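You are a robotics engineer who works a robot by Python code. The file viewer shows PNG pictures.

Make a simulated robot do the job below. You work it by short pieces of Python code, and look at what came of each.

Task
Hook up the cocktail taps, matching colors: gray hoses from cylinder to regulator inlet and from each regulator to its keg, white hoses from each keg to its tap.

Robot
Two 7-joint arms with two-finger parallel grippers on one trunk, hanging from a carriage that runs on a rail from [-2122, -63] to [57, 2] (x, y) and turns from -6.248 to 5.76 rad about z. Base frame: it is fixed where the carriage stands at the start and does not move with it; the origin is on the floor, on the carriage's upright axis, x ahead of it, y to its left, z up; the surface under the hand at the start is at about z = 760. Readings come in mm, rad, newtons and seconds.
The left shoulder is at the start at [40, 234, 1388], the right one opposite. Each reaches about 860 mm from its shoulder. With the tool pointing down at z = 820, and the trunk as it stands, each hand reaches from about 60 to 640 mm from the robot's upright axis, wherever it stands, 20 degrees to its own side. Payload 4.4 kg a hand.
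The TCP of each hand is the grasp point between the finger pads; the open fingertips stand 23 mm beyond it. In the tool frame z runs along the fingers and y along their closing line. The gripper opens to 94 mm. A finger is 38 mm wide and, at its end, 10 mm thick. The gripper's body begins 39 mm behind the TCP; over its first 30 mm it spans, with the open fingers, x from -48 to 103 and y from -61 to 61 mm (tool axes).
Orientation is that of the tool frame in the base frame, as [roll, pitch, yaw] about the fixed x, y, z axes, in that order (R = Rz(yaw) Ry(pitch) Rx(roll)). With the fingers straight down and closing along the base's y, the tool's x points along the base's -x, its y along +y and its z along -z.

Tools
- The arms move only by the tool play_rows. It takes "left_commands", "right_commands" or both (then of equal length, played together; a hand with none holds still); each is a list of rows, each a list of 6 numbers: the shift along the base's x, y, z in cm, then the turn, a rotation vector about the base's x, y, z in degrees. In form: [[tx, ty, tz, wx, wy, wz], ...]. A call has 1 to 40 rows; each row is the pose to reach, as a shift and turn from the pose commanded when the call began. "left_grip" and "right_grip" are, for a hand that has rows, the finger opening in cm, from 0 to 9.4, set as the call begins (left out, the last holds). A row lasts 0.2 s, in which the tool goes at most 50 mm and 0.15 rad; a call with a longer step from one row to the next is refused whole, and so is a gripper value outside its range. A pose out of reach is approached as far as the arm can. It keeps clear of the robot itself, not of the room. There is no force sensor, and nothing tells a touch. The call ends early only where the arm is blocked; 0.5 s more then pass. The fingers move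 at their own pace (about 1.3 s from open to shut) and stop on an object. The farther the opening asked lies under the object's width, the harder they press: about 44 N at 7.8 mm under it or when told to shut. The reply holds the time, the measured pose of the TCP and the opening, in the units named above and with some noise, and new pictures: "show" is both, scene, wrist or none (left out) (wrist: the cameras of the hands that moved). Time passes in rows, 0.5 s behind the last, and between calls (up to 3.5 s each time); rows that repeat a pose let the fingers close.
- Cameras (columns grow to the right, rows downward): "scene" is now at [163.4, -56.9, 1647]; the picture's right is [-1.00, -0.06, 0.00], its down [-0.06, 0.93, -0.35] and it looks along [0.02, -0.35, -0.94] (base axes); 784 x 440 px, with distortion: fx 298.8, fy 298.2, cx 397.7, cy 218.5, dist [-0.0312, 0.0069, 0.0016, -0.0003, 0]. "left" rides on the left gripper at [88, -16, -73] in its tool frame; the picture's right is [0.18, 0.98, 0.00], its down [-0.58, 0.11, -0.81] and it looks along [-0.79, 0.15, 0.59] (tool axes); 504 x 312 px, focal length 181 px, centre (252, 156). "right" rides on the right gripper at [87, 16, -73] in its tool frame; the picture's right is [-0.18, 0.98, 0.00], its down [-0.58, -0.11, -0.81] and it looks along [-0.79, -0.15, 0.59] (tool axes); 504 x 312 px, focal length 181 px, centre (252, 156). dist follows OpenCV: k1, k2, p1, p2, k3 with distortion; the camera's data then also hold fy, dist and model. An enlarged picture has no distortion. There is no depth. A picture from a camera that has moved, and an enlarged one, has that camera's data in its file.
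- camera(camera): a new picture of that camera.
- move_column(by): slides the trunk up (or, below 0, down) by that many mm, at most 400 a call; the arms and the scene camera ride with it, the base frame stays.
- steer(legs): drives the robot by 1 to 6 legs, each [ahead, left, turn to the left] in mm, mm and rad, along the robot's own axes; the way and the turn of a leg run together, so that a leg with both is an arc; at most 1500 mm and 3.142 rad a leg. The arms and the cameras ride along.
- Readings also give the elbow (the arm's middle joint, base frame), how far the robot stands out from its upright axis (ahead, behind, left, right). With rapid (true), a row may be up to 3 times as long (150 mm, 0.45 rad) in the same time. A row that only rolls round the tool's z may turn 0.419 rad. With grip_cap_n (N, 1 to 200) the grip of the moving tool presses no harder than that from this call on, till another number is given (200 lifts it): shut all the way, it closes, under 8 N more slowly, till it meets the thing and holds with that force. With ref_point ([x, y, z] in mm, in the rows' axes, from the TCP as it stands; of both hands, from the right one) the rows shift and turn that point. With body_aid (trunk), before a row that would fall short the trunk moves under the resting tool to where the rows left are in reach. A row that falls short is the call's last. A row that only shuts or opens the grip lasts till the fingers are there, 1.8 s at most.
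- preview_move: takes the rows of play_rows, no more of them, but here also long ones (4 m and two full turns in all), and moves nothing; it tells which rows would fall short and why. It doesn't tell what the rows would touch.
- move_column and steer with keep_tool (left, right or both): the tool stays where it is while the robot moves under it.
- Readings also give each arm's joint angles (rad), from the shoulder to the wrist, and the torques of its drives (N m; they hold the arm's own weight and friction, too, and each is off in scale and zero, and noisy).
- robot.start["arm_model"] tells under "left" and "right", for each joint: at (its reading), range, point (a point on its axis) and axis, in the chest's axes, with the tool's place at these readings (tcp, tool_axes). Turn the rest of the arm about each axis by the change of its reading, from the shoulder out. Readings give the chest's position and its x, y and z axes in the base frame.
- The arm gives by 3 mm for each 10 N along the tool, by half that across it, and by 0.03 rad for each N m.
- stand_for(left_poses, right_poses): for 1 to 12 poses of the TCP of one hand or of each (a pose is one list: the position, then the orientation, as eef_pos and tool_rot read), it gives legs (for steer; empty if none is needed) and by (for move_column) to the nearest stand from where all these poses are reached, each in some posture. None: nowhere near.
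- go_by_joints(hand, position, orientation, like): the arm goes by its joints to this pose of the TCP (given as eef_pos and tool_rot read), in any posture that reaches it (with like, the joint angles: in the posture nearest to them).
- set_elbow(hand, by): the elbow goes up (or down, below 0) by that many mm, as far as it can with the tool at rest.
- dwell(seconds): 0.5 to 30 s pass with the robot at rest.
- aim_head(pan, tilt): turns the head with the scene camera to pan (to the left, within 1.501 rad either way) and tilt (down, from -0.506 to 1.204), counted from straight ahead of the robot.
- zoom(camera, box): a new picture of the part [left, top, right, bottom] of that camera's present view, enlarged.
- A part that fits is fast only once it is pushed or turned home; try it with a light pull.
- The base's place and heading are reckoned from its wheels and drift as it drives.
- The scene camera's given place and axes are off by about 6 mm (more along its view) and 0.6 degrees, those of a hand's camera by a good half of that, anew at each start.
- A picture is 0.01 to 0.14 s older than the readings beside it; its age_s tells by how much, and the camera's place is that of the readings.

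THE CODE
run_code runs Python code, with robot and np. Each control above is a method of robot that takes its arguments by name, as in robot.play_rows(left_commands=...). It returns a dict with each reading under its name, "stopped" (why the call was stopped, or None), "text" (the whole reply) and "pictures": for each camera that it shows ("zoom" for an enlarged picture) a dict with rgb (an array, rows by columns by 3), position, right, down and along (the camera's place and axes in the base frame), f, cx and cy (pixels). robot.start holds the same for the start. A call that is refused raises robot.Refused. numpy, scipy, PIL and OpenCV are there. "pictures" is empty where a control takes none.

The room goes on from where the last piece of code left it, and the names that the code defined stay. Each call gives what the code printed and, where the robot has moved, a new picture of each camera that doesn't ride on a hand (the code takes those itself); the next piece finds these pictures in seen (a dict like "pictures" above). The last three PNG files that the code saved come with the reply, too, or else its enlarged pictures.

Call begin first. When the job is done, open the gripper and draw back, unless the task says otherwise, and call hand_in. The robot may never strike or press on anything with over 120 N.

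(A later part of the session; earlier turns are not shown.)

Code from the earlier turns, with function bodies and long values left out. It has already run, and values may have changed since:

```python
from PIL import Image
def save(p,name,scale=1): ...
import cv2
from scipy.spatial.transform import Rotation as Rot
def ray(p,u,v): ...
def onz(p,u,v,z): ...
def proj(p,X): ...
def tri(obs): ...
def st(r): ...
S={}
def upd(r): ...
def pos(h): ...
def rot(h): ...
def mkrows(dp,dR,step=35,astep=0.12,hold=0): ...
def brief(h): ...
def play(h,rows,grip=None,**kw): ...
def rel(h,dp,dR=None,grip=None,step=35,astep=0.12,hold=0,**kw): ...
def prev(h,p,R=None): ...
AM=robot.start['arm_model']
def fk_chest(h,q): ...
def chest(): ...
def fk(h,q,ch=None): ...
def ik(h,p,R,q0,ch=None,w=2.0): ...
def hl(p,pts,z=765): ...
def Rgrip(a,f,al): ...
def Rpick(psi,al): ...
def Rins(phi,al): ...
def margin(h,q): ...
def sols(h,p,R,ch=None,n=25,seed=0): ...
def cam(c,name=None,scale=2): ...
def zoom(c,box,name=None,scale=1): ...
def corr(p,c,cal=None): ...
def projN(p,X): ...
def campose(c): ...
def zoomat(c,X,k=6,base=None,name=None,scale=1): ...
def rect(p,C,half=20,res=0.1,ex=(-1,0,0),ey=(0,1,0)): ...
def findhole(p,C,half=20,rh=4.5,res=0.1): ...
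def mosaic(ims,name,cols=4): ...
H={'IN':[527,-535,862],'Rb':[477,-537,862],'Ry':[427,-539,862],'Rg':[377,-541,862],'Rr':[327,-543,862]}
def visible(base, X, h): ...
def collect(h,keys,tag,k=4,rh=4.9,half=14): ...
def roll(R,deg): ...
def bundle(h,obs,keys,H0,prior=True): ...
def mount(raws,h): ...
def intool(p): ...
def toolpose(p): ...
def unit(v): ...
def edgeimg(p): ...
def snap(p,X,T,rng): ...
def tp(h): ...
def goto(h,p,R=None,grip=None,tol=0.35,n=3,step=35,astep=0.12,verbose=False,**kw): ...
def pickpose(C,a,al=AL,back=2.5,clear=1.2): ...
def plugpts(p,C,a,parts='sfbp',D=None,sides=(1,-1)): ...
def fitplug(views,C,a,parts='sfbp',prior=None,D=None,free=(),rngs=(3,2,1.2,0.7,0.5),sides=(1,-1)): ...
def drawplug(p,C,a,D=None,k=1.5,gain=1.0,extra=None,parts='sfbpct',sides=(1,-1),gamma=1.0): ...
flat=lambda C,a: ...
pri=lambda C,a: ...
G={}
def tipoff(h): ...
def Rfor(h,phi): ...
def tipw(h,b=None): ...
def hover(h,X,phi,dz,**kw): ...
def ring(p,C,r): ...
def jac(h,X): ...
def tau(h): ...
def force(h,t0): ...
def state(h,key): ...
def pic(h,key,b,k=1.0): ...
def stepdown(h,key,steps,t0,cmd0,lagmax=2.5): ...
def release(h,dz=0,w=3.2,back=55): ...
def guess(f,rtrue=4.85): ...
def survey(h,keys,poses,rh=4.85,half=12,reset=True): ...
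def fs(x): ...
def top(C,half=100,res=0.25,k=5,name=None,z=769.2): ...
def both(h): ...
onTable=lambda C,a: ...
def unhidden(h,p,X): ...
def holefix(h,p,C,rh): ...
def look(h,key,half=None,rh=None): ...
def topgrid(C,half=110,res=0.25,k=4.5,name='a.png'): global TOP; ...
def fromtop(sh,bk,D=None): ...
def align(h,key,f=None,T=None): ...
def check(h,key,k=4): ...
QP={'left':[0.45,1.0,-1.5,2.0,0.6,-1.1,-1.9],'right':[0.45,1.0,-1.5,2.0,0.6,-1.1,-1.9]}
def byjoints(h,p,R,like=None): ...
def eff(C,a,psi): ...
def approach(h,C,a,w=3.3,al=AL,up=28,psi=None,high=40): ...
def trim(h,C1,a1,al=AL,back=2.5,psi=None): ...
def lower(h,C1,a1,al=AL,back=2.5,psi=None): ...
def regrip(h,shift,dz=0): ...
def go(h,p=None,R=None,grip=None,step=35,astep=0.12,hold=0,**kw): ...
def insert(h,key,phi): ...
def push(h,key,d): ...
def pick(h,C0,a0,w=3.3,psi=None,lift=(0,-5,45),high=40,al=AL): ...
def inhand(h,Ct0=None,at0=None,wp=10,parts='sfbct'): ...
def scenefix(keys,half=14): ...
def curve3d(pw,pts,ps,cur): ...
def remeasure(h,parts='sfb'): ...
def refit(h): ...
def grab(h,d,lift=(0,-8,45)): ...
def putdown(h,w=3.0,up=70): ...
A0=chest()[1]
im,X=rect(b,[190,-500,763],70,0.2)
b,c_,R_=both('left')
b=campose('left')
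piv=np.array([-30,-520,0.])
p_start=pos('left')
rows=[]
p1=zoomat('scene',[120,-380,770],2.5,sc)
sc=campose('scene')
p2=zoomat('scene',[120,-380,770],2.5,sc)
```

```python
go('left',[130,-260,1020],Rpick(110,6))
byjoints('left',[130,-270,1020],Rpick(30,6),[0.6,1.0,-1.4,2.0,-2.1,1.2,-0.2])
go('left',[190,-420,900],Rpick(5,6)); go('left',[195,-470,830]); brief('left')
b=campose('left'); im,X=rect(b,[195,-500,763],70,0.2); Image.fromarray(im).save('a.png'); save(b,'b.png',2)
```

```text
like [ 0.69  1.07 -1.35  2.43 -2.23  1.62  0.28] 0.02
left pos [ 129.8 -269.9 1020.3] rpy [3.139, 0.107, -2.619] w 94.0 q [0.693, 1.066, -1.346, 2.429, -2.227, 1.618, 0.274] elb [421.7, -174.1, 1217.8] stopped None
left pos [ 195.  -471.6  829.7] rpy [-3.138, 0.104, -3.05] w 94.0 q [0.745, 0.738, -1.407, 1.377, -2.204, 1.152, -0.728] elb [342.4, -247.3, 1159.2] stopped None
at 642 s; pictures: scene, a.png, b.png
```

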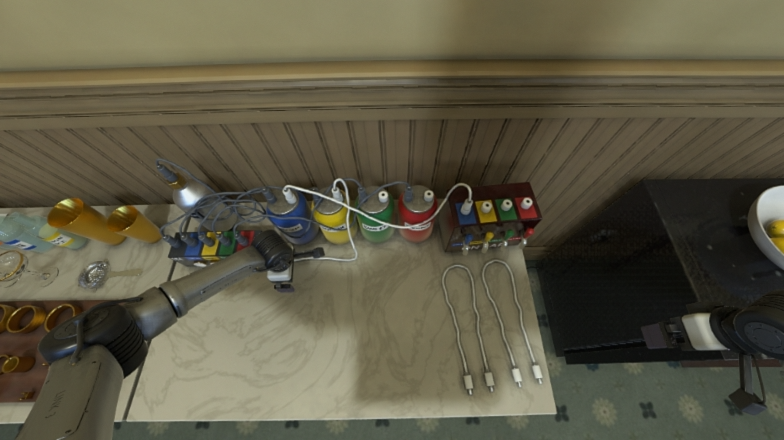

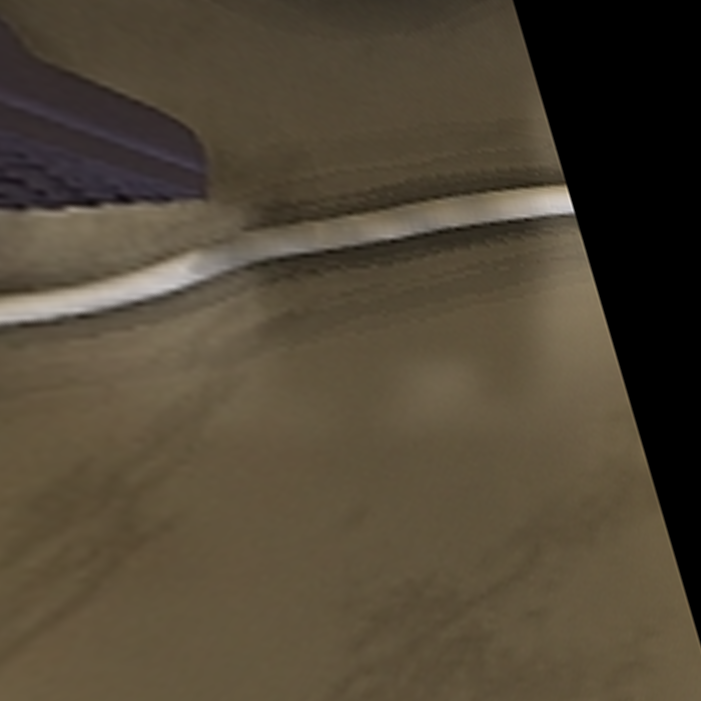

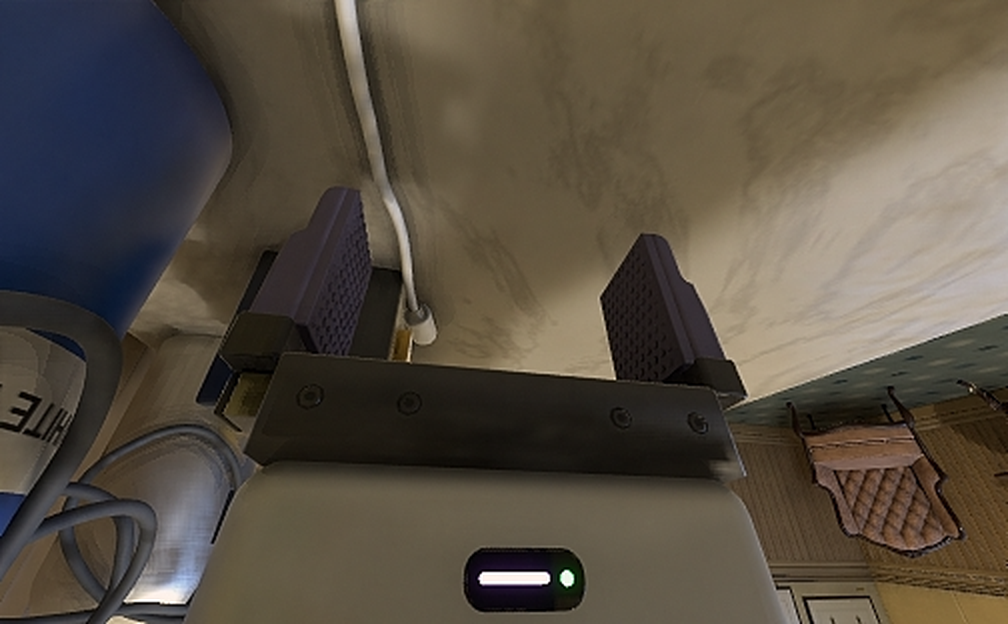

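```python
go('left',[195,-487.5,828],step=15); go('left',[195,-487.5,792],step=12); b,c_,R_=both('left'); rel('left',[0,0,786.2-c_[2]],hold=1); b1=campose('left')
p_start=pos('left'); rows=[]
for t in np.linspace(0,1,25)[1:]:
    Rz=Rot.from_rotvec([0,0,np.radians(48*t)]); dp=Rz.apply(p_start-piv)+piv-p_start; dp[2]=0
    rows.append([float(x) for x in [*(dp/10),0,0,33*t]])
t_=robot.preview_move(left_commands=rows)['text']; assert 'every row' in t_,t_
play('left',rows+[rows[-1]]*2); play('left',[[0,0,0,0,0,0]]*6,grip=4.0); brief('left')
b=campose('left'); sc=campose('scene'); p1=zoomat('scene',[130,-330,770],4,sc,'b.png',1.2)
mosaic([cv2.resize(x['rgb'],None,fx=1.5,fy=1.5) for x in (b1,b)],'a.png',2)
```

```text
left pos [  93.4 -329.   784.6] rpy [-3.14, 0.101, -2.477] w 39.4 q [0.461, 0.682, -1.356, 1.648, -2.475, 1.258, 0.15] elb [323.4, -183.3, 1097.1] stopped None
at 652 s; pictures: scene, b.png, a.png
```

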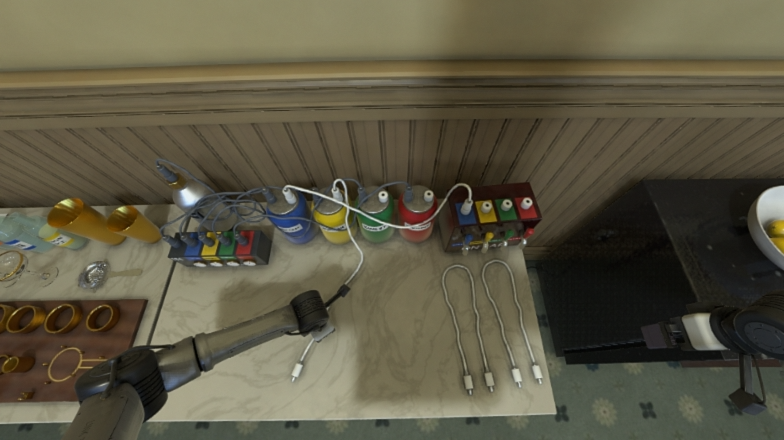

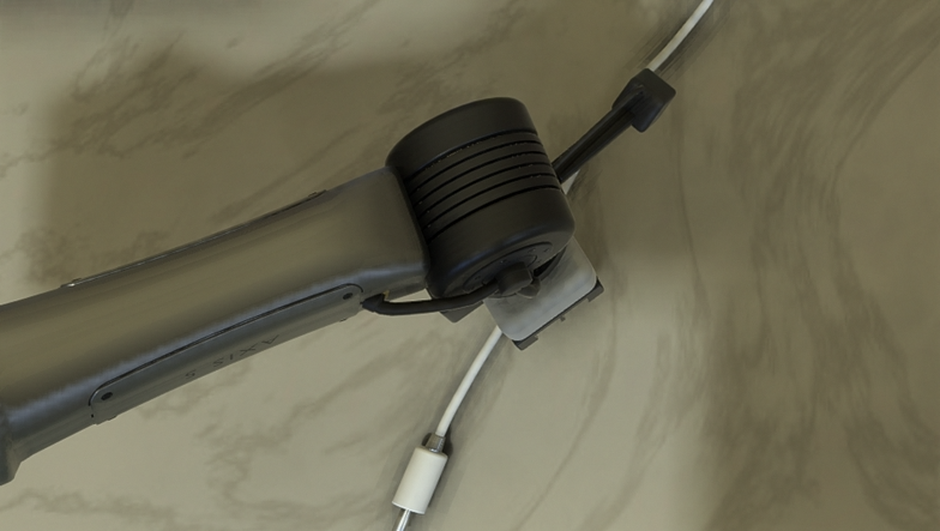

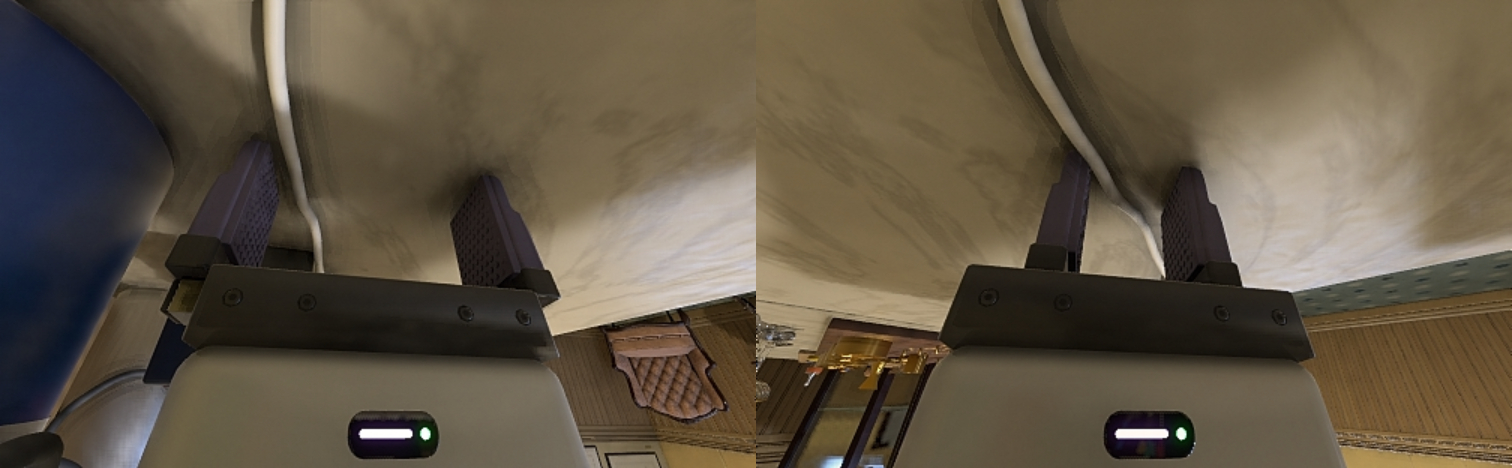

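```python
pb=onz(p1,435/1.2,436/1.2,769); psh=onz(p1,409/1.2,508/1.2,769); ph=onz(p1,497/1.2,333/1.2,765); print('crimp end',pb,'shoulder',psh,'hose',ph)
b,c_,R_=both('left'); con=c_+R_.apply([19,-20+0.6+2.8,21]); print('contact',con,'z',c_[2])
u=unit((pb-con)*[1,1,0]); dist=np.linalg.norm((pb-con)[:2]); print(np.degrees(np.arctan2(u[1],u[0])),dist)
rel('left',u*(dist-60)+[0,0,np.clip(786.3-c_[2],0,1.5)],Rot.from_rotvec([0,0,np.radians(5)]),step=10,hold=2); brief('left')
b=campose('left'); save(b,'a.png',2); c_,R_=toolpose(b); zoomat('left',c_+R_.apply([-30,5,20]),3,b,'b.png',2)
```

```text
crimp end [ 139.45 -237.09  769.  ] shoulder [ 148.1  -201.12  769.  ] hose [ 113.08 -291.7   765.  ]
contact [  90.   -352.03  761.57] z 784.3431009226449
66.72025420625074 125.1232475981942
left pos [ 121.  -269.5  785.7] rpy [-3.14, 0.097, -2.392] w 39.4 q [0.349, 0.798, -1.351, 1.787, -2.553, 1.222, 0.29] elb [356.9, -142.2, 1111.0] stopped None
at 654 s; pictures: scene, a.png, b.png
```

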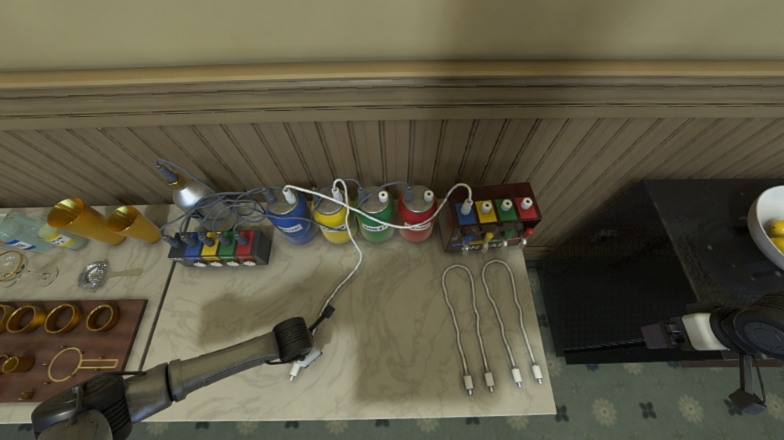

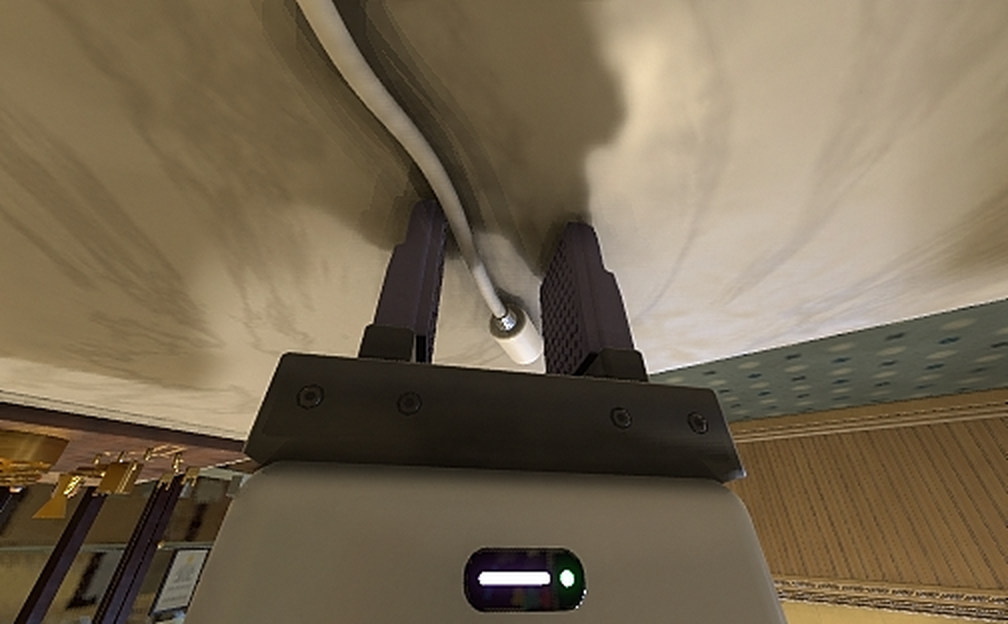

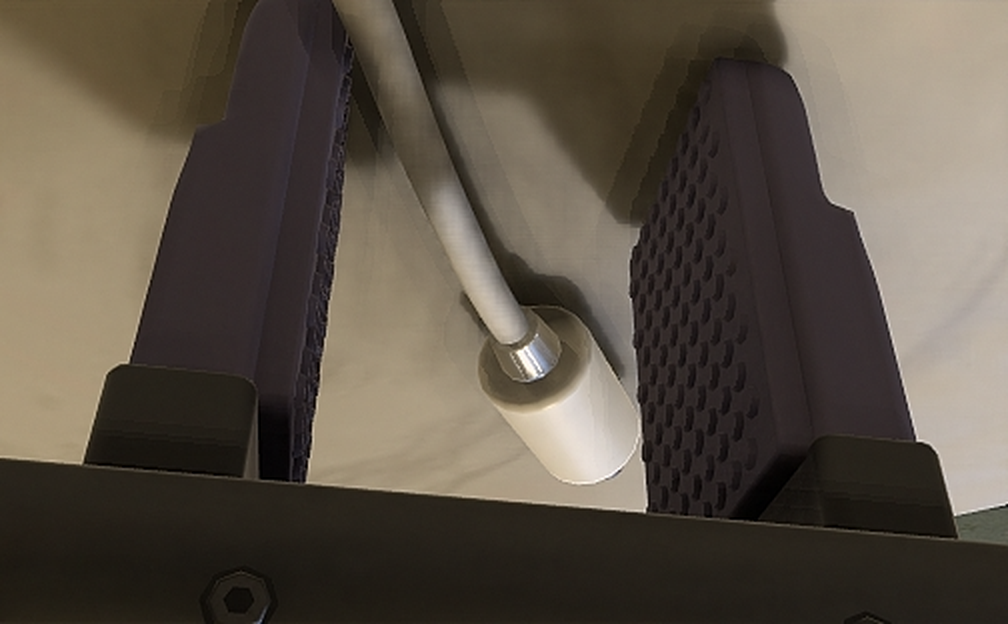

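```python
def fitnear(h,C,a,k=4):
    b=campose(h); v=zoomat(h,np.array(C)-14*np.array(a),k,b); best=None; n=np.array([-a[1],a[0],0])
    for da,dn in ((0,0),(-3,0),(3,0),(0,3),(0,-3)):
        r_=fitplug([v],np.array(C)+da*np.array(a)+dn*n,a,'sfbc',prior=onTable,rngs=(4,3,2,1.2,0.7,0.5))
        if best is None or r_[3]<best[3]: best=r_
    C2,a2,_,e=best; c_,R_=toolpose(b); print('plug',C2,'psi',round(np.degrees(np.arctan2(a2[1],a2[0])),1),'fit',round(e,3),'in tool',R_.inv().apply(C2-c_),R_.inv().apply(a2))
    return C2,a2,drawplug(v,C2,a2,k=1.0,parts='sfbc'),c_,R_
v=zoomat('left',c_+R_.apply([-30,5,20]),3,b); e0=onz(v,522/2,338/2,769.2); e1=onz(v,590/2,440/2,769.2); a_=unit(e1-e0)
C2,a2,im1,c_,R_=fitnear('left',e0+38*a_,a_)
psi=np.degrees(np.arctan2(a2[1],a2[0])); Rn=Rpick(psi-16,6)
con=C2-a2*46; pn=con-Rn.apply([19,-20+0.6+3.2,14]); pn[2]=c_[2]+np.clip(786.2-(c_[2]+pos('left')[2])/2,-1,1)
print(pn-c_); assert np.linalg.norm(pn-c_)<70
rel('left',pn-c_,Rn*R_.inv(),step=8,hold=2)
C2,a2,im2,c_,R_=fitnear('left',C2,a2); mosaic([im1,im2],'a.png',2)
```

```text
plug [ 151.83 -202.56  769.96] psi 73.0 fit 0.033 in tool [-65.63  26.    22.52] [-0.86  0.5   0.08]
[14.26 44.37  0.23]
plug [ 147.1  -205.16  768.32] psi 78.3 fit 0.028 in tool [-21.18  -0.06  19.25] [-0.93  0.36  0.11]
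at 656 s; pictures: scene, a.png
```

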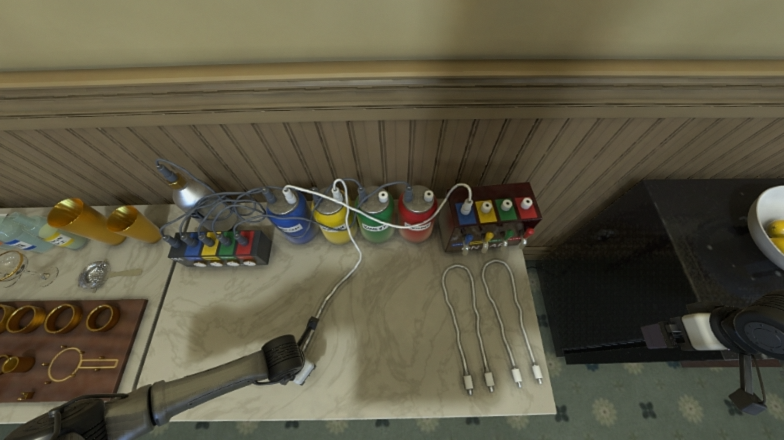

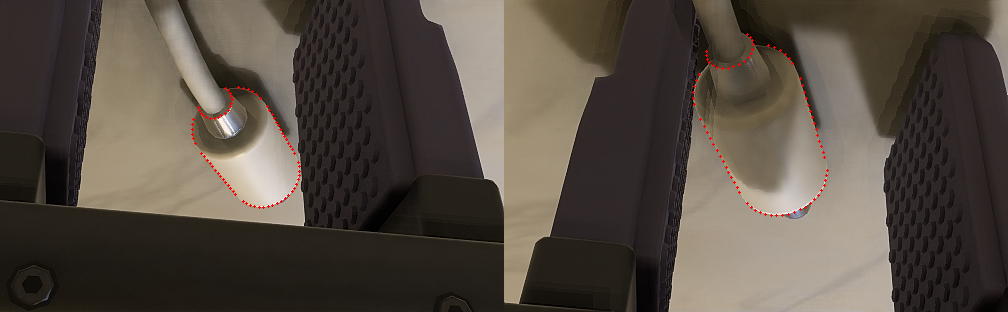

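```python
pp,Rp=pickpose(C2,a2); pn=pp+Rp.apply([0,10,0]); pn[2]=c_[2]
rel('left',pn-c_,Rp*R_.inv(),step=5,astep=0.06,hold=1); play('left',[[0,0,0,0,0,0]]*5,grip=2.5)
c_,R_=tp('left'); C2,a2,im1,c_,R_=fitnear('left',c_+R_.apply([-22,-2.5,19]),R_.apply([-0.995,0,0.1]))
Ct=R_.inv().apply(C2-c_); d=R_.apply([Ct[0]+22.3,0,0]); d[2]=np.clip(786.1-(c_[2]+pos('left')[2])/2,-1.5,1); print(d)
im3=grab('left',d,lift=(-5,-15,50)); mosaic([im1,im3],'a.png',2); brief('left')
```

```text
plug [ 135.99 -213.8   769.01] psi 80.4 fit 0.047 in tool [-11.88  -1.49  18.36] [-0.99  0.03  0.11]
[ -2.06 -10.16   0.09]
Traceback (most recent call last):
  File "code113", line 6, in <module>
    im3=grab('left',d,lift=(-5,-15,50)); mosaic([im1,im3],'a.png',2); brief('left')
  File "code91", line 3, in grab
    assert np.linalg.norm(d)<5
           ^^^^^^^^^^^^^^^^^^^
AssertionError
at 660 s; pictures: scene, 1620_zoom.png
```

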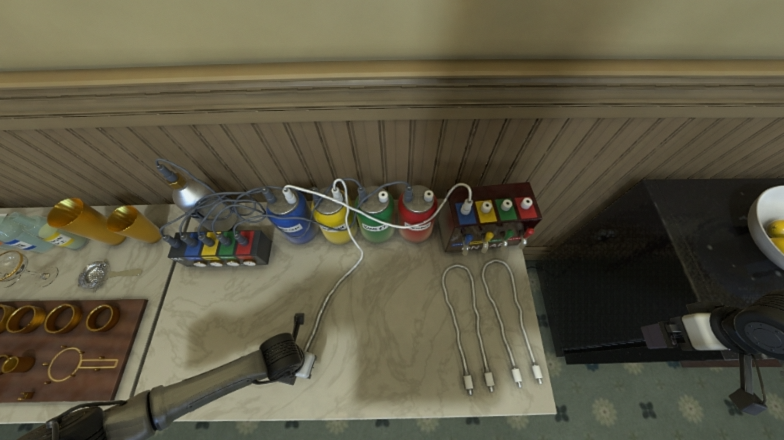

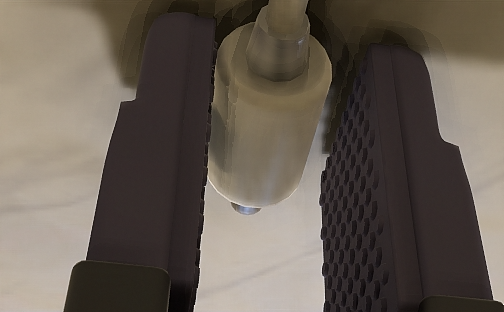

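```python
print(pos('left'), G)
```

```text
[ 130.9 -226.8  786. ] {'left': (array([-22.07,   0.54,  19.52]), array([-0.99,  0.01,  0.1 ]))}
at 660 s; pictures: none, as the robot has not moved
```

```python
h='left'
C=np.array([136,-213.8,769.]); a=np.array([np.cos(np.radians(80)),np.sin(np.radians(80)),0])
C2,a2,im1,c_,R_=fitnear(h,C,a)
rel(h,[-2.06,-10.16,0.09],step=5,hold=1)
C3,a3,im2,c_,R_=fitnear(h,C2,a2)
mosaic([im1,im2],'a.png')
print(R_.inv().apply(C3-c_))
```

```text
plug [ 136.   -213.77  769.01] psi 80.4 fit 0.047 in tool [-11.9   -1.49  18.36] [-0.99  0.03  0.11]
plug [ 135.41 -216.07  769.2 ] psi 80.3 fit 0.038 in tool [-20.82  -0.79  18.36] [-0.99  0.03  0.1 ]
[-20.82  -0.79  18.36]
at 661 s; pictures: scene, a.png
```

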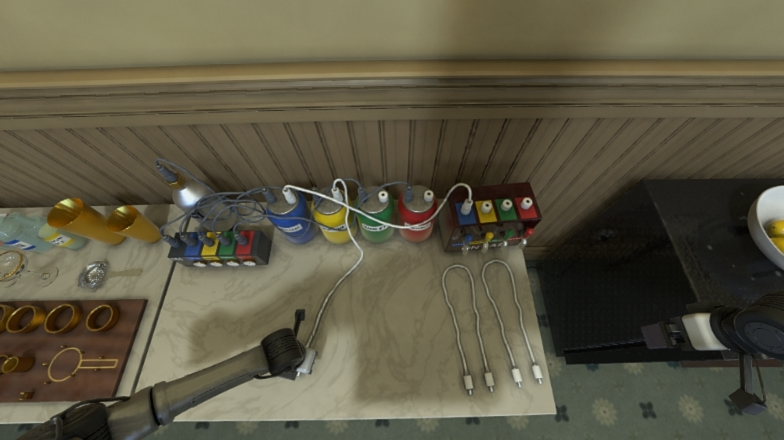

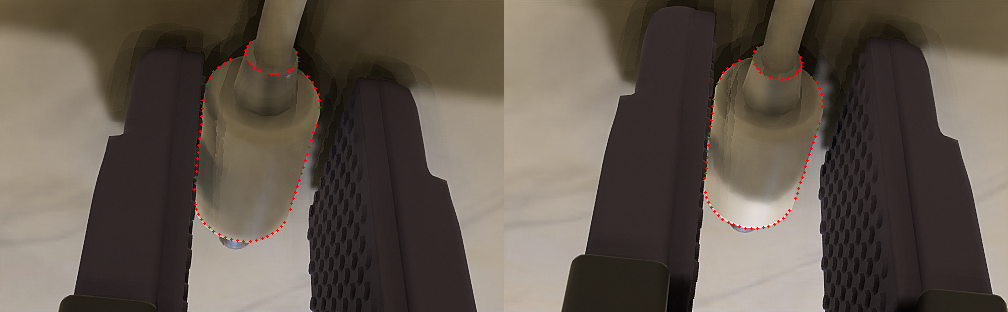

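```python
d=-a3*2.0; d[2]=0
im=grab(h,d,lift=(-5,-15,50)); mosaic([im],'a.png'); print(G)
```

```text
w 17.7
in hand [-23.73   0.51  19.13] [-1.   -0.    0.09] pitch 5.5 fit 0.03
in hand [-21.23   0.06  16.29] [-0.99 -0.    0.1 ] pitch 6.0 fit 0.096
{'left': (array([-21.98,   0.19,  17.14]), array([-0.99, -0.  ,  0.1 ]))}
at 664 s; pictures: scene, a.png
```

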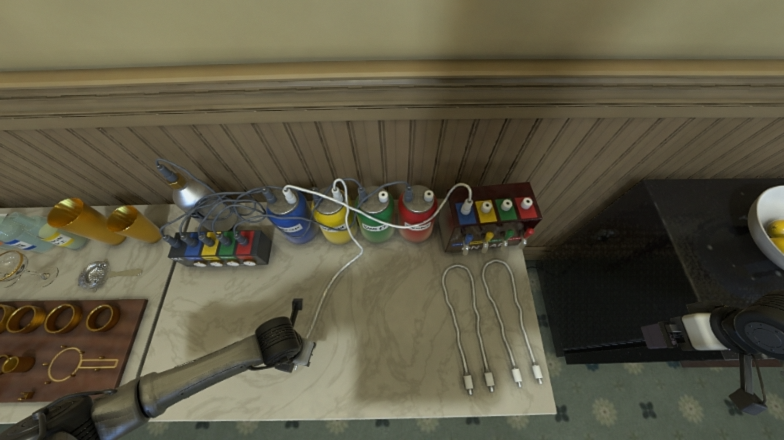

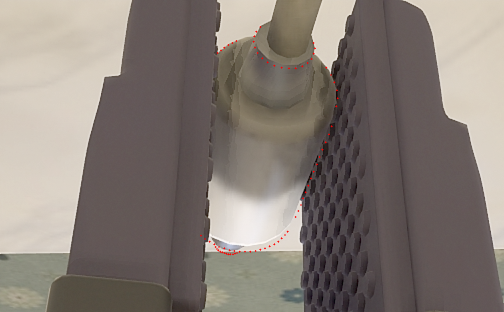

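```python
G[h]=(np.array([-23.5,0.5,19.1]),unit(np.array([-1,0,0.095])))
go(h,[70,-330,930],None); brief(h)
print(S['left_joints'] if 'left_joints' in S else [k for k in S.keys()])
print(QP)
```

```text
left pos [  69.8 -328.3  928.2] rpy [3.138, 0.106, -1.769] w 17.7 q [0.443, 0.752, -1.096, 2.053, -2.33, 1.627, 0.892] elb [346.6, -178.2, 1116.4] stopped None
['stopped', 'time', 'left_eef_pos', 'left_tool_rot', 'left_grip_width', 'left_joint angles', 'left_joint torques', 'left_elbow', 'right_eef_pos', 'right_tool_rot', 'right_grip_width', 'right_joint angles', 'right_joint torques', 'right_elbow', 'trunk travel left (down, up)', 'robot x, y, heading', 'stands out', 'chest position', 'chest axes', 'head pan, tilt', "left joints allow a turn about the tool's z of", "right joints allow a turn about the tool's z of", '3.21 times; it has an f, cx and cy of its own', '2.91 times; it has an f, cx and cy of its own', '5.83 times; it has an f, cx and cy of its own', 'taken', '4.28 times; it has an f, cx and cy of its own', '4.35 times; it has an f, cx and cy of its own', '4.00 times; it has an f, cx and cy of its own', '2.00 times; it has an f, cx and cy of its own', '2.84 times; it has an f, cx and cy of its own', '5.00 times; it has an f, cx and cy of its own', '2.93 times; it has an f, cx and cy of its own', '6.00 times; it has an f, cx and cy of its own', '5.84 times; it has an f, cx and cy of its own', '2.14 times; it has an f, cx and cy of its own', '3.00 times; it has an f, cx and cy of its own', '5.87 times; it has an f, cx and cy of its own', '5.91 times; it has an f, cx and cy of its own', '5.93 times; it has an f, cx and cy of its own', '5.82 times; it has an f, cx and cy of its own', '5.96 times; it has an f, cx and cy of its own', '5.97 times; it has an f, cx and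 cy of its own', '5.98 times; it has an f, cx and cy of its own', '5.94 times; it has an f, cx and cy of its own', '5.92 times; it has an f, cx and cy of its own', '4.86 times; it has an f, cx and cy of its own', '2.45 times; it has an f, cx and cy of its own', '2.15 times; it has an f, cx and cy of its own', '4.37 times; it has an f, cx and cy of its own', '2.44 times; it has an f, cx and cy of its own', 'left hand out of reach, approached as far as the arm can', '3.42 times; it has an f, cx and cy of its own', '4.46 times; it has an f, cx and cy of its own', '3.96 times; it has an f, cx and cy of its own', '2.50 times; it has an f, cx and cy of its own', '2.95 times; it has an f, cx and cy of its own', '2.25 times; it has an f, cx and cy of its own', '4.39 times; it has an f, cx and cy of its own', '2.96 times; it has an f, cx and cy of its own', '2.77 times; it has an f, cx and cy of its own', '3.95 times; it has an f, cx and cy of its own', '2.75 times; it has an f, cx and cy of its own', '4.41 times; it has an f, cx and cy of its own', '2.57 times; it has an f, cx and cy of its own', '4.44 times; it has an f, cx and cy of its own', '2.76 times; it has an f, cx and cy of its own', '5.88 times; it has an f, cx and cy of its own', '5.85 times; it has an f, cx and cy of its own', '5.81 times; it has an f, cx and cy of its own', '5.78 times; it has an f, cx and cy of its own', '2.56 times; it has an f, cx and cy of its own', '3.47 times; it has an f, cx and cy of its own', '4.76 times; it has an f, cx and cy of its own', '3.26 times; it has an f, cx and cy of its own', '2.16 times; it has an f, cx and cy of its own', '4.43 times; it has an f, cx and cy of its own', '2.36 times; it has an f, cx and cy of its own', '5.90 times; it has an f, cx and cy of its own', '2.35 times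; it has an f, cx and cy of its own', '3.88 times; it has an f, cx and cy of its own', '3.94 times; it has an f, cx and cy of its own']
{'left': [0.45, 1.0, -1.5, 2.0, 0.6, -1.1, -1.9], 'right': [0.45, 1.0, -1.5, 2.0, 0.6, -1.1, -1.9]}
at 665 s; pictures: scene
```

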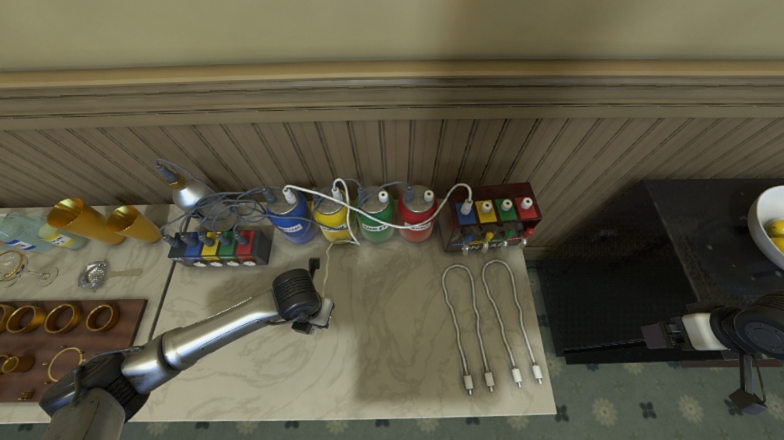

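```python
q0=np.array(S['left_joint angles']); print(np.array(AM[h]['range']))
def simpath(q0,q1,n=8):
    for t in np.linspace(0,1,n+1):
        q=q0+(q1-q0)*t; p,Rm,_=fk(h,q,None)
        print(round(t,2),np.round(p),'z',np.round(Rm[:,2],2),'x',np.round(Rm[:,0],2))
for p,R,like in [([40,-400,1000],Rins(-100,40),[0.6,0.5,-1.2,1.8,-0.7,-1.1,-1.5]),([40,-400,1000],Rins(-100,6),[0.6,0.5,-1.2,1.8,-0.7,-1.1,-1.5]),([40,-400,1000],Rins(-100,6),q0)]:
    q1,e=ik(h,np.array(p,float),R,like); print(q1,e); simpath(q0,q1)
```

```text
[[-1.15  2.97]
 [-0.4   2.57]
 [-2.57  2.57]
 [ 0.03  2.51]
 [-2.86  2.86]
 [-2.01  2.01]
 [-3.    3.  ]]
[ 0.56  0.85 -1.38  2.25 -0.15 -1.23 -1.79] 0.01832603397257649
0.0 [  70. -328.  929.] z [ 0.02  0.11 -0.99] x [-0.2  -0.97 -0.11]
0.12 [   0. -308.  946.] z [-0.4   0.18 -0.9 ] x [-0.48 -0.88  0.04]
0.25 [ -56. -298.  988.] z [-0.74  0.19 -0.65] x [-0.5  -0.8   0.34]
0.38 [ -89. -308. 1039.] z [-0.93  0.07 -0.35] x [-0.28 -0.75  0.59]
0.5 [ -98. -338. 1079.] z [-0.98 -0.16 -0.11] x [ 0.03 -0.68  0.73]
0.62 [ -83. -377. 1095.] z [-0.89 -0.45 -0.02] x [ 0.27 -0.56  0.78]
0.75 [ -52. -410. 1081.] z [-0.7  -0.71 -0.12] x [ 0.32 -0.45  0.83]
0.88 [  -9. -420. 1043.] z [-0.43 -0.83 -0.36] x [ 0.17 -0.47  0.87]
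1.0 [  40. -400. 1000.] z [-0.13 -0.75 -0.64] x [-0.11 -0.63  0.77]
[ 0.35  0.82 -1.37  2.08 -1.06 -1.1  -1.38] 0.012076954485860124
0.0 [  70. -328.  929.] z [ 0.02  0.11 -0.99] x [-0.2  -0.97 -0.11]
0.12 [  12. -314.  928.] z [-0.33  0.12 -0.93] x [-0.44 -0.9   0.04]
0.25 [ -37. -306.  945.] z [-0.64  0.09 -0.77] x [-0.49 -0.81  0.31]
0.38 [ -72. -309.  973.] z [-0.85 -0.   -0.53] x [-0.36 -0.73  0.58]
0.5 [ -87. -325. 1003.] z [-0.94 -0.18 -0.29] x [-0.12 -0.62  0.78]
0.62 [ -81. -350. 1024.] z [-0.9  -0.41 -0.1 ] x [ 0.11 -0.45  0.88]
0.75 [ -55. -377. 1031.] z [-0.75 -0.66 -0.01] x [ 0.22 -0.26  0.94]
0.88 [ -13. -397. 1022.] z [-0.49 -0.87 -0.02] x [ 0.17 -0.12  0.98]
1.0 [  40. -400. 1000.] z [-0.17 -0.98 -0.1 ] x [-0.02 -0.1   0.99]
[-0.42 -0.   -0.13  2.08 -2.83  0.21 -0.37] 0.05598200033383888
0.0 [  70. -328.  929.] z [ 0.02  0.11 -0.99] x [-0.2  -0.97 -0.11]
0.12 [   9. -341.  931.] z [-0.23 -0.01 -0.97] x [-0.29 -0.95  0.08]
0.25 [ -39. -357.  944.] z [-0.45 -0.15 -0.88] x [-0.29 -0.91  0.3 ]
0.38 [ -71. -375.  962.] z [-0.6  -0.3  -0.74] x [-0.22 -0.83  0.51]
0.5 [ -82. -393.  982.] z [-0.66 -0.47 -0.58] x [-0.11 -0.71  0.69]
0.62 [ -74. -409.  997.] z [-0.64 -0.64 -0.42] x [ 0.01 -0.56  0.83]
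0.75 [ -48. -419. 1006.] z [-0.54 -0.79 -0.29] x [ 0.08 -0.39  0.92]
0.88 [  -9. -417. 1006.] z [-0.38 -0.91 -0.18] x [ 0.08 -0.22  0.97]
1.0 [  40. -400. 1000.] z [-0.17 -0.98 -0.1 ] x [-0.02 -0.1   0.99]
at 665 s; pictures: none, as the robot has not moved
```

```python
byjoints(h,[10,-400,1010],Rins(-100,25),like=[0.45,0.8,-1.37,2.1,-0.6,-1.1,-1.6])
remeasure(h)
mosaic([cv2.resize(campose(h)['rgb'],(1008,624))],'a.png')
```

```text
like [ 0.47  0.77 -1.38  2.21 -0.53 -1.21 -1.7 ] 0.01
Traceback (most recent call last):
  File "code119", line 1, in <module>
    byjoints(h,[10,-400,1010],Rins(-100,25),like=[0.45,0.8,-1.37,2.1,-0.6,-1.1,-1.6])
    ~~~~~~~~^^^^^^^^^^^^^^^^^^^^^^^^^^^^^^^^^^^^^^^^^^^^^^^^^^^^^^^^^^^^^^^^^^^^^^^^^
  File "code50", line 5, in byjoints
    upd(robot.go_by_joints(hand=h,position=[float(x) for x in p],orientation=[float(x) for x in R.as_euler('xyz')],like=[float(x) for x in q])); brief(h)
        ~~~~~~~~~~~~~~~~~~^^^^^^^^^^^^^^^^^^^^^^^^^^^^^^^^^^^^^^^^^^^^^^^^^^^^^^^^^^^^^^^^^^^^^^^^^^^^^^^^^^^^^^^^^^^^^^^^^^^^^^^^^^^^^^^^^^^^
Refused: it found no way there; nothing moved
at 665 s; pictures: scene
```

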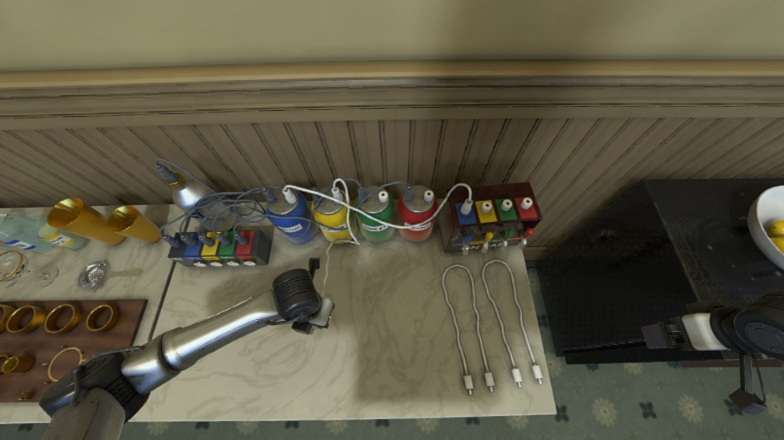

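```python
go(h,[60,-370,1000],Rins(-110,55)); brief(h)
q0=np.array(S['left_joint angles'])
for p,R,like in [([20,-390,1010],Rins(-110,25),[0.45,0.8,-1.37,2.1,-0.6,-1.1,-1.6]),([0,-390,1020],Rins(-120,6),[0.45,0.8,-1.37,2.1,-1.0,-1.1,-1.4])]:
    q1,e=ik(h,np.array(p,float),R,like); print(q1,e); simpath(q0,q1)
```

```text
left pos [  61.6 -370.7 1001.3] rpy [3.133, -0.604, -1.922] w 17.7 q [0.143, 0.799, -0.784, 2.314, -2.855, 1.265, 0.696] elb [364.7, -99.5, 1103.9] stopped None
[ 0.5   0.88 -1.42  2.24 -0.52 -1.01 -1.7 ] 0.004968531912452831
0.0 [  62. -371. 1001.] z [-0.2  -0.53 -0.82] x [-0.28 -0.77  0.57]
0.12 [  -2. -343. 1008.] z [-0.56 -0.38 -0.74] x [-0.43 -0.63  0.65]
0.25 [ -50. -318. 1035.] z [-0.81 -0.24 -0.54] x [-0.38 -0.48  0.79]
0.38 [ -76. -307. 1070.] z [-0.94 -0.19 -0.28] x [-0.19 -0.37  0.91]
0.5 [ -83. -315. 1100.] z [-0.96 -0.27 -0.05] x [ 0.04 -0.31  0.95]
0.62 [ -74. -340. 1112.] z [-0.89 -0.45  0.07] x [ 0.2  -0.24  0.95]
0.75 [ -53. -369. 1099.] z [-0.75 -0.66  0.03] x [ 0.22 -0.2   0.95]
0.88 [ -21. -390. 1061.] z [-0.55 -0.82 -0.15] x [ 0.1  -0.24  0.97]
1.0 [  20. -390. 1010.] z [-0.31 -0.85 -0.42] x [-0.14 -0.4   0.91]
[ 0.48  0.87 -1.47  2.13 -1.09 -0.81 -1.34] 0.0076954973692309235
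0.0 [  62. -371. 1001.] z [-0.2  -0.53 -0.82] x [-0.28 -0.77  0.57]
0.12 [   7. -349. 1000.] z [-0.5  -0.41 -0.76] x [-0.43 -0.64  0.63]
0.25 [ -36. -328. 1011.] z [-0.73 -0.3  -0.61] x [-0.43 -0.5   0.75]
0.38 [ -65. -314. 1032.] z [-0.88 -0.23 -0.42] x [-0.31 -0.38  0.87]
0.5 [ -78. -313. 1052.] z [-0.94 -0.25 -0.21] x [-0.13 -0.29  0.95]
0.62 [ -77. -326. 1066.] z [-0.93 -0.36 -0.05] x [ 0.03 -0.21  0.98]
0.75 [ -63. -348. 1066.] z [-0.85 -0.53  0.03] x [ 0.12 -0.13  0.98]
0.88 [ -37. -372. 1050.] z [-0.7  -0.71  0.01] x [ 0.09 -0.08  0.99]
1.0 [  -0. -390. 1020.] z [-0.5  -0.86 -0.1 ] x [-0.05 -0.09  0.99]
at 668 s; pictures: scene
```

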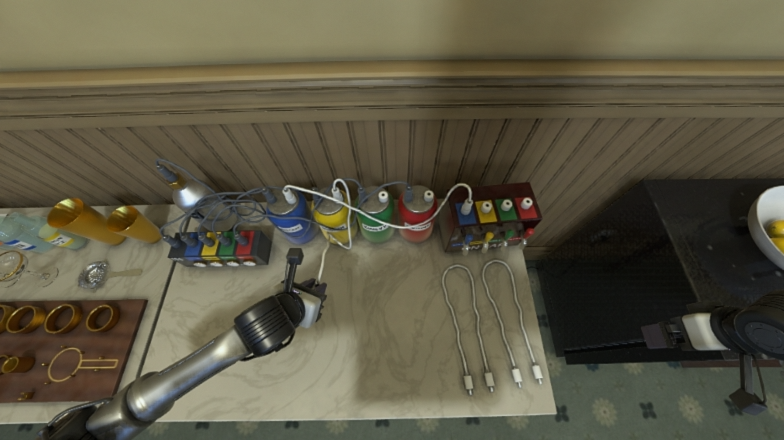

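```python
byjoints(h,[0,-390,1020],Rins(-120,6),like=[0.45,0.8,-1.37,2.1,-1.0,-1.1,-1.4])
remeasure(h)
mosaic([cv2.resize(campose(h)['rgb'],(1008,624))],'a.png')
```

```text
like [ 0.48  0.87 -1.47  2.13 -1.09 -0.81 -1.34] 0.01
Traceback (most recent call last):
  File "code121", line 1, in <module>
    byjoints(h,[0,-390,1020],Rins(-120,6),like=[0.45,0.8,-1.37,2.1,-1.0,-1.1,-1.4])
    ~~~~~~~~^^^^^^^^^^^^^^^^^^^^^^^^^^^^^^^^^^^^^^^^^^^^^^^^^^^^^^^^^^^^^^^^^^^^^^^
  File "code50", line 5, in byjoints
    upd(robot.go_by_joints(hand=h,position=[float(x) for x in p],orientation=[float(x) for x in R.as_euler('xyz')],like=[float(x) for x in q])); brief(h)
        ~~~~~~~~~~~~~~~~~~^^^^^^^^^^^^^^^^^^^^^^^^^^^^^^^^^^^^^^^^^^^^^^^^^^^^^^^^^^^^^^^^^^^^^^^^^^^^^^^^^^^^^^^^^^^^^^^^^^^^^^^^^^^^^^^^^^^^
Refused: it found no way there; nothing moved
at 668 s; pictures: scene
```

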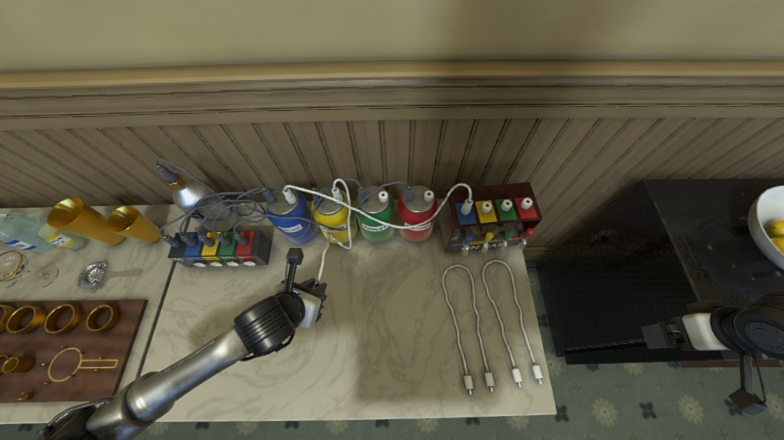

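```python
def jrows(h,q1,n=8):
    q0=np.array(S[h+'_joint angles']); p0,R0,_=fk(h,q0,None); rows=[]
    for t in np.linspace(0,1,n+1)[1:]:
        p,Rm,_=fk(h,q0+(np.array(q1)-q0)*t,None)
        rows.append([float(x) for x in np.r_[(p-p0)/10,np.degrees(Rot.from_matrix(Rm@R0.T).as_rotvec())]])
    t=robot.preview_move(**{h+'_commands':rows})['text']; print(t[:300])
    if 'every row is in reach' not in t: raise RuntimeError(t)
    play(h,rows); brief(h)
jrows(h,[0.30,0.83,-1.1,2.22,-2.0,0.45,-0.28],12)
```

```text
every row is in reach
left pos [ -74.1 -301.4 1028.6] rpy [2.547, -1.103, -2.315] w 17.7 q [0.326, 0.836, -1.14, 2.218, -2.039, 0.414, -0.243] elb [367.8, -139.0, 1119.5] stopped None
at 671 s; pictures: scene
```

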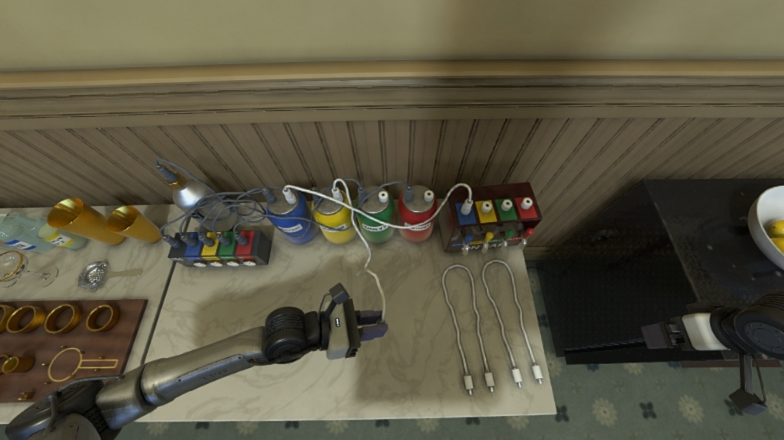

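```python
q=np.array(S['left_joint angles']); q[5]=-0.4; q[4]=-1.85; q[6]=-0.45
jrows(h,q,10)
if S['left_joint angles'][5]<0:
    q1,e=ik(h,np.array([-60,-400,1040.]),Rins(-115,6),[0.45,0.8,-1.37,2.1,-1.0,-1.1,-1.4]); print(q1,e)
    jrows(h,q1,12); remeasure(h)
mosaic([cv2.resize(campose(h)['rgb'],(1008,624))],'a.png')
```

```text
every row is in reach
left pos [ -51.8 -365.9 1137.7] rpy [0.7, -1.183, -0.102] w 17.7 q [0.188, 0.784, -0.972, 2.224, -1.993, -0.291, -0.34] elb [353.8, -108.8, 1098.3] stopped None
[ 0.51  0.69 -1.48  2.13 -0.93 -0.99 -1.56] 0.005296584135534212
every row is in reach
left pos [ -60.5 -399.6 1038. ] rpy [3.098, -1.459, -1.963] w 17.7 q [-0.391, -0.173, -0.206, 2.129, -2.494, 0.475, -0.867] elb [35.5, 68.2, 1022.8] stopped None
in hand [-22.68   0.4   18.49] [-0.99  0.    0.1 ] pitch 5.8 fit 0.032
G [-22.92   0.43  18.66] [-1.   0.   0.1]
at 676 s; pictures: scene, a.png
```

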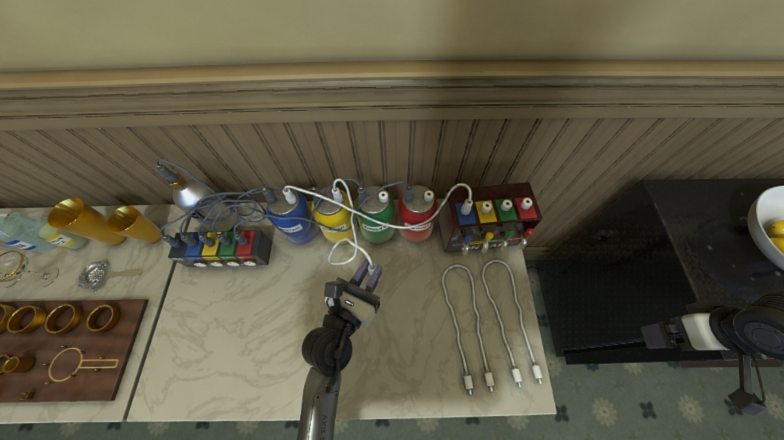

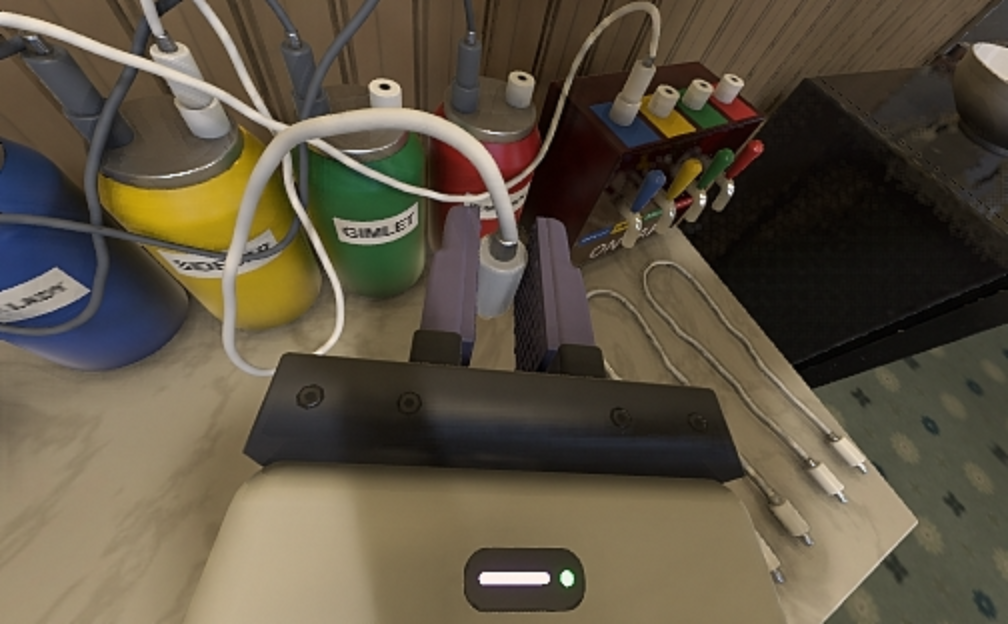

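```python
upd(robot.set_elbow(hand='left',by=90)); brief(h)
```

```text
left pos [ -60.9 -399.4 1038.3] rpy [3.094, -1.461, -1.958] w 17.7 q [-0.393, -0.173, -0.208, 2.131, -2.494, 0.475, -0.867] elb [35.5, 68.2, 1022.8] stopped None
at 677 s; pictures: scene
```

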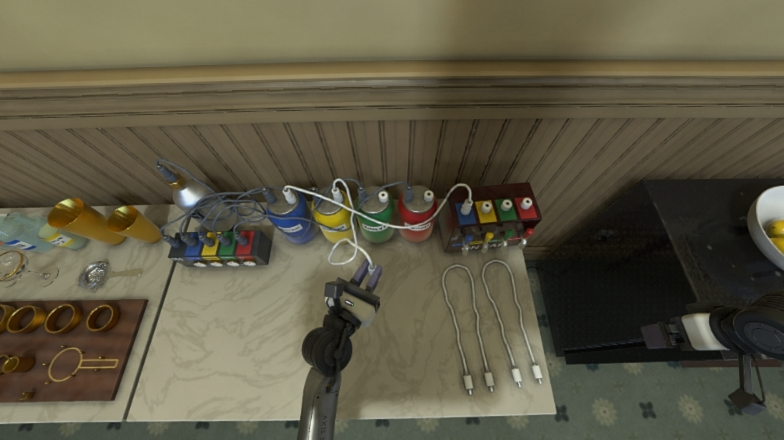

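```python
r=robot.steer(legs=[[0,-170,0]]); upd(r); brief(h); print(S['robot x, y, heading'])
def pv(h,p,R):
    dp=np.array(p,float)-pos(h); dR=R*rot(h).inv(); rows=mkrows(dp,dR,35,0.12,0)
    return robot.preview_move(**{h+'_commands':rows})['text']
for phi in (-85,-95):
    R=Rfor(h,phi); p=H['Ty']+np.array([0,0,-18])-R.apply(tipoff(h)); print(phi,p,pv(h,p,R)); print(ik(h,p,R,S['left_joint angles']))
mosaic([cv2.resize(campose(h)['rgb'],(1008,624))],'a.png')
```

```text
left pos [-231.5 -404.6 1038.7] rpy [-3.141, -1.459, -2.007] w 17.7 q [-0.391, -0.175, -0.206, 2.131, -2.499, 0.478, -0.869] elb [-133.3, 64.4, 1023.7] stopped None
[-295.4, -9.9, -1.56]
-85 [-354.57 -592.    989.24] left hand would fall short: row 2, 3, 4, 5, 6, 7 (row 2: the arm would meet the robot's body; short by 32.0 mm and 0.07 rad; another posture of the arm reaches the last pose; with body_aid the robot looks for a place from which the rows are in reach)
(array([ 0.22, -0.37, -0.42,  1.19, -1.68, -0.59, -1.67]), np.float64(0.06862605277927812))
-95 [-351.73 -592.08  989.24] left hand would fall short: row 2, 3, 4, 5, 6, 7 (row 2: the arm would meet the robot's body; short by 21.0 mm and 0.035 rad; another posture of the arm reaches the last pose; with body_aid the robot looks for a place from which the rows are in reach)
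(array([ 0.17, -0.37, -0.32,  1.27, -1.58, -0.32, -1.83]), np.float64(0.13027559454890636))
at 679 s; pictures: scene, a.png
```

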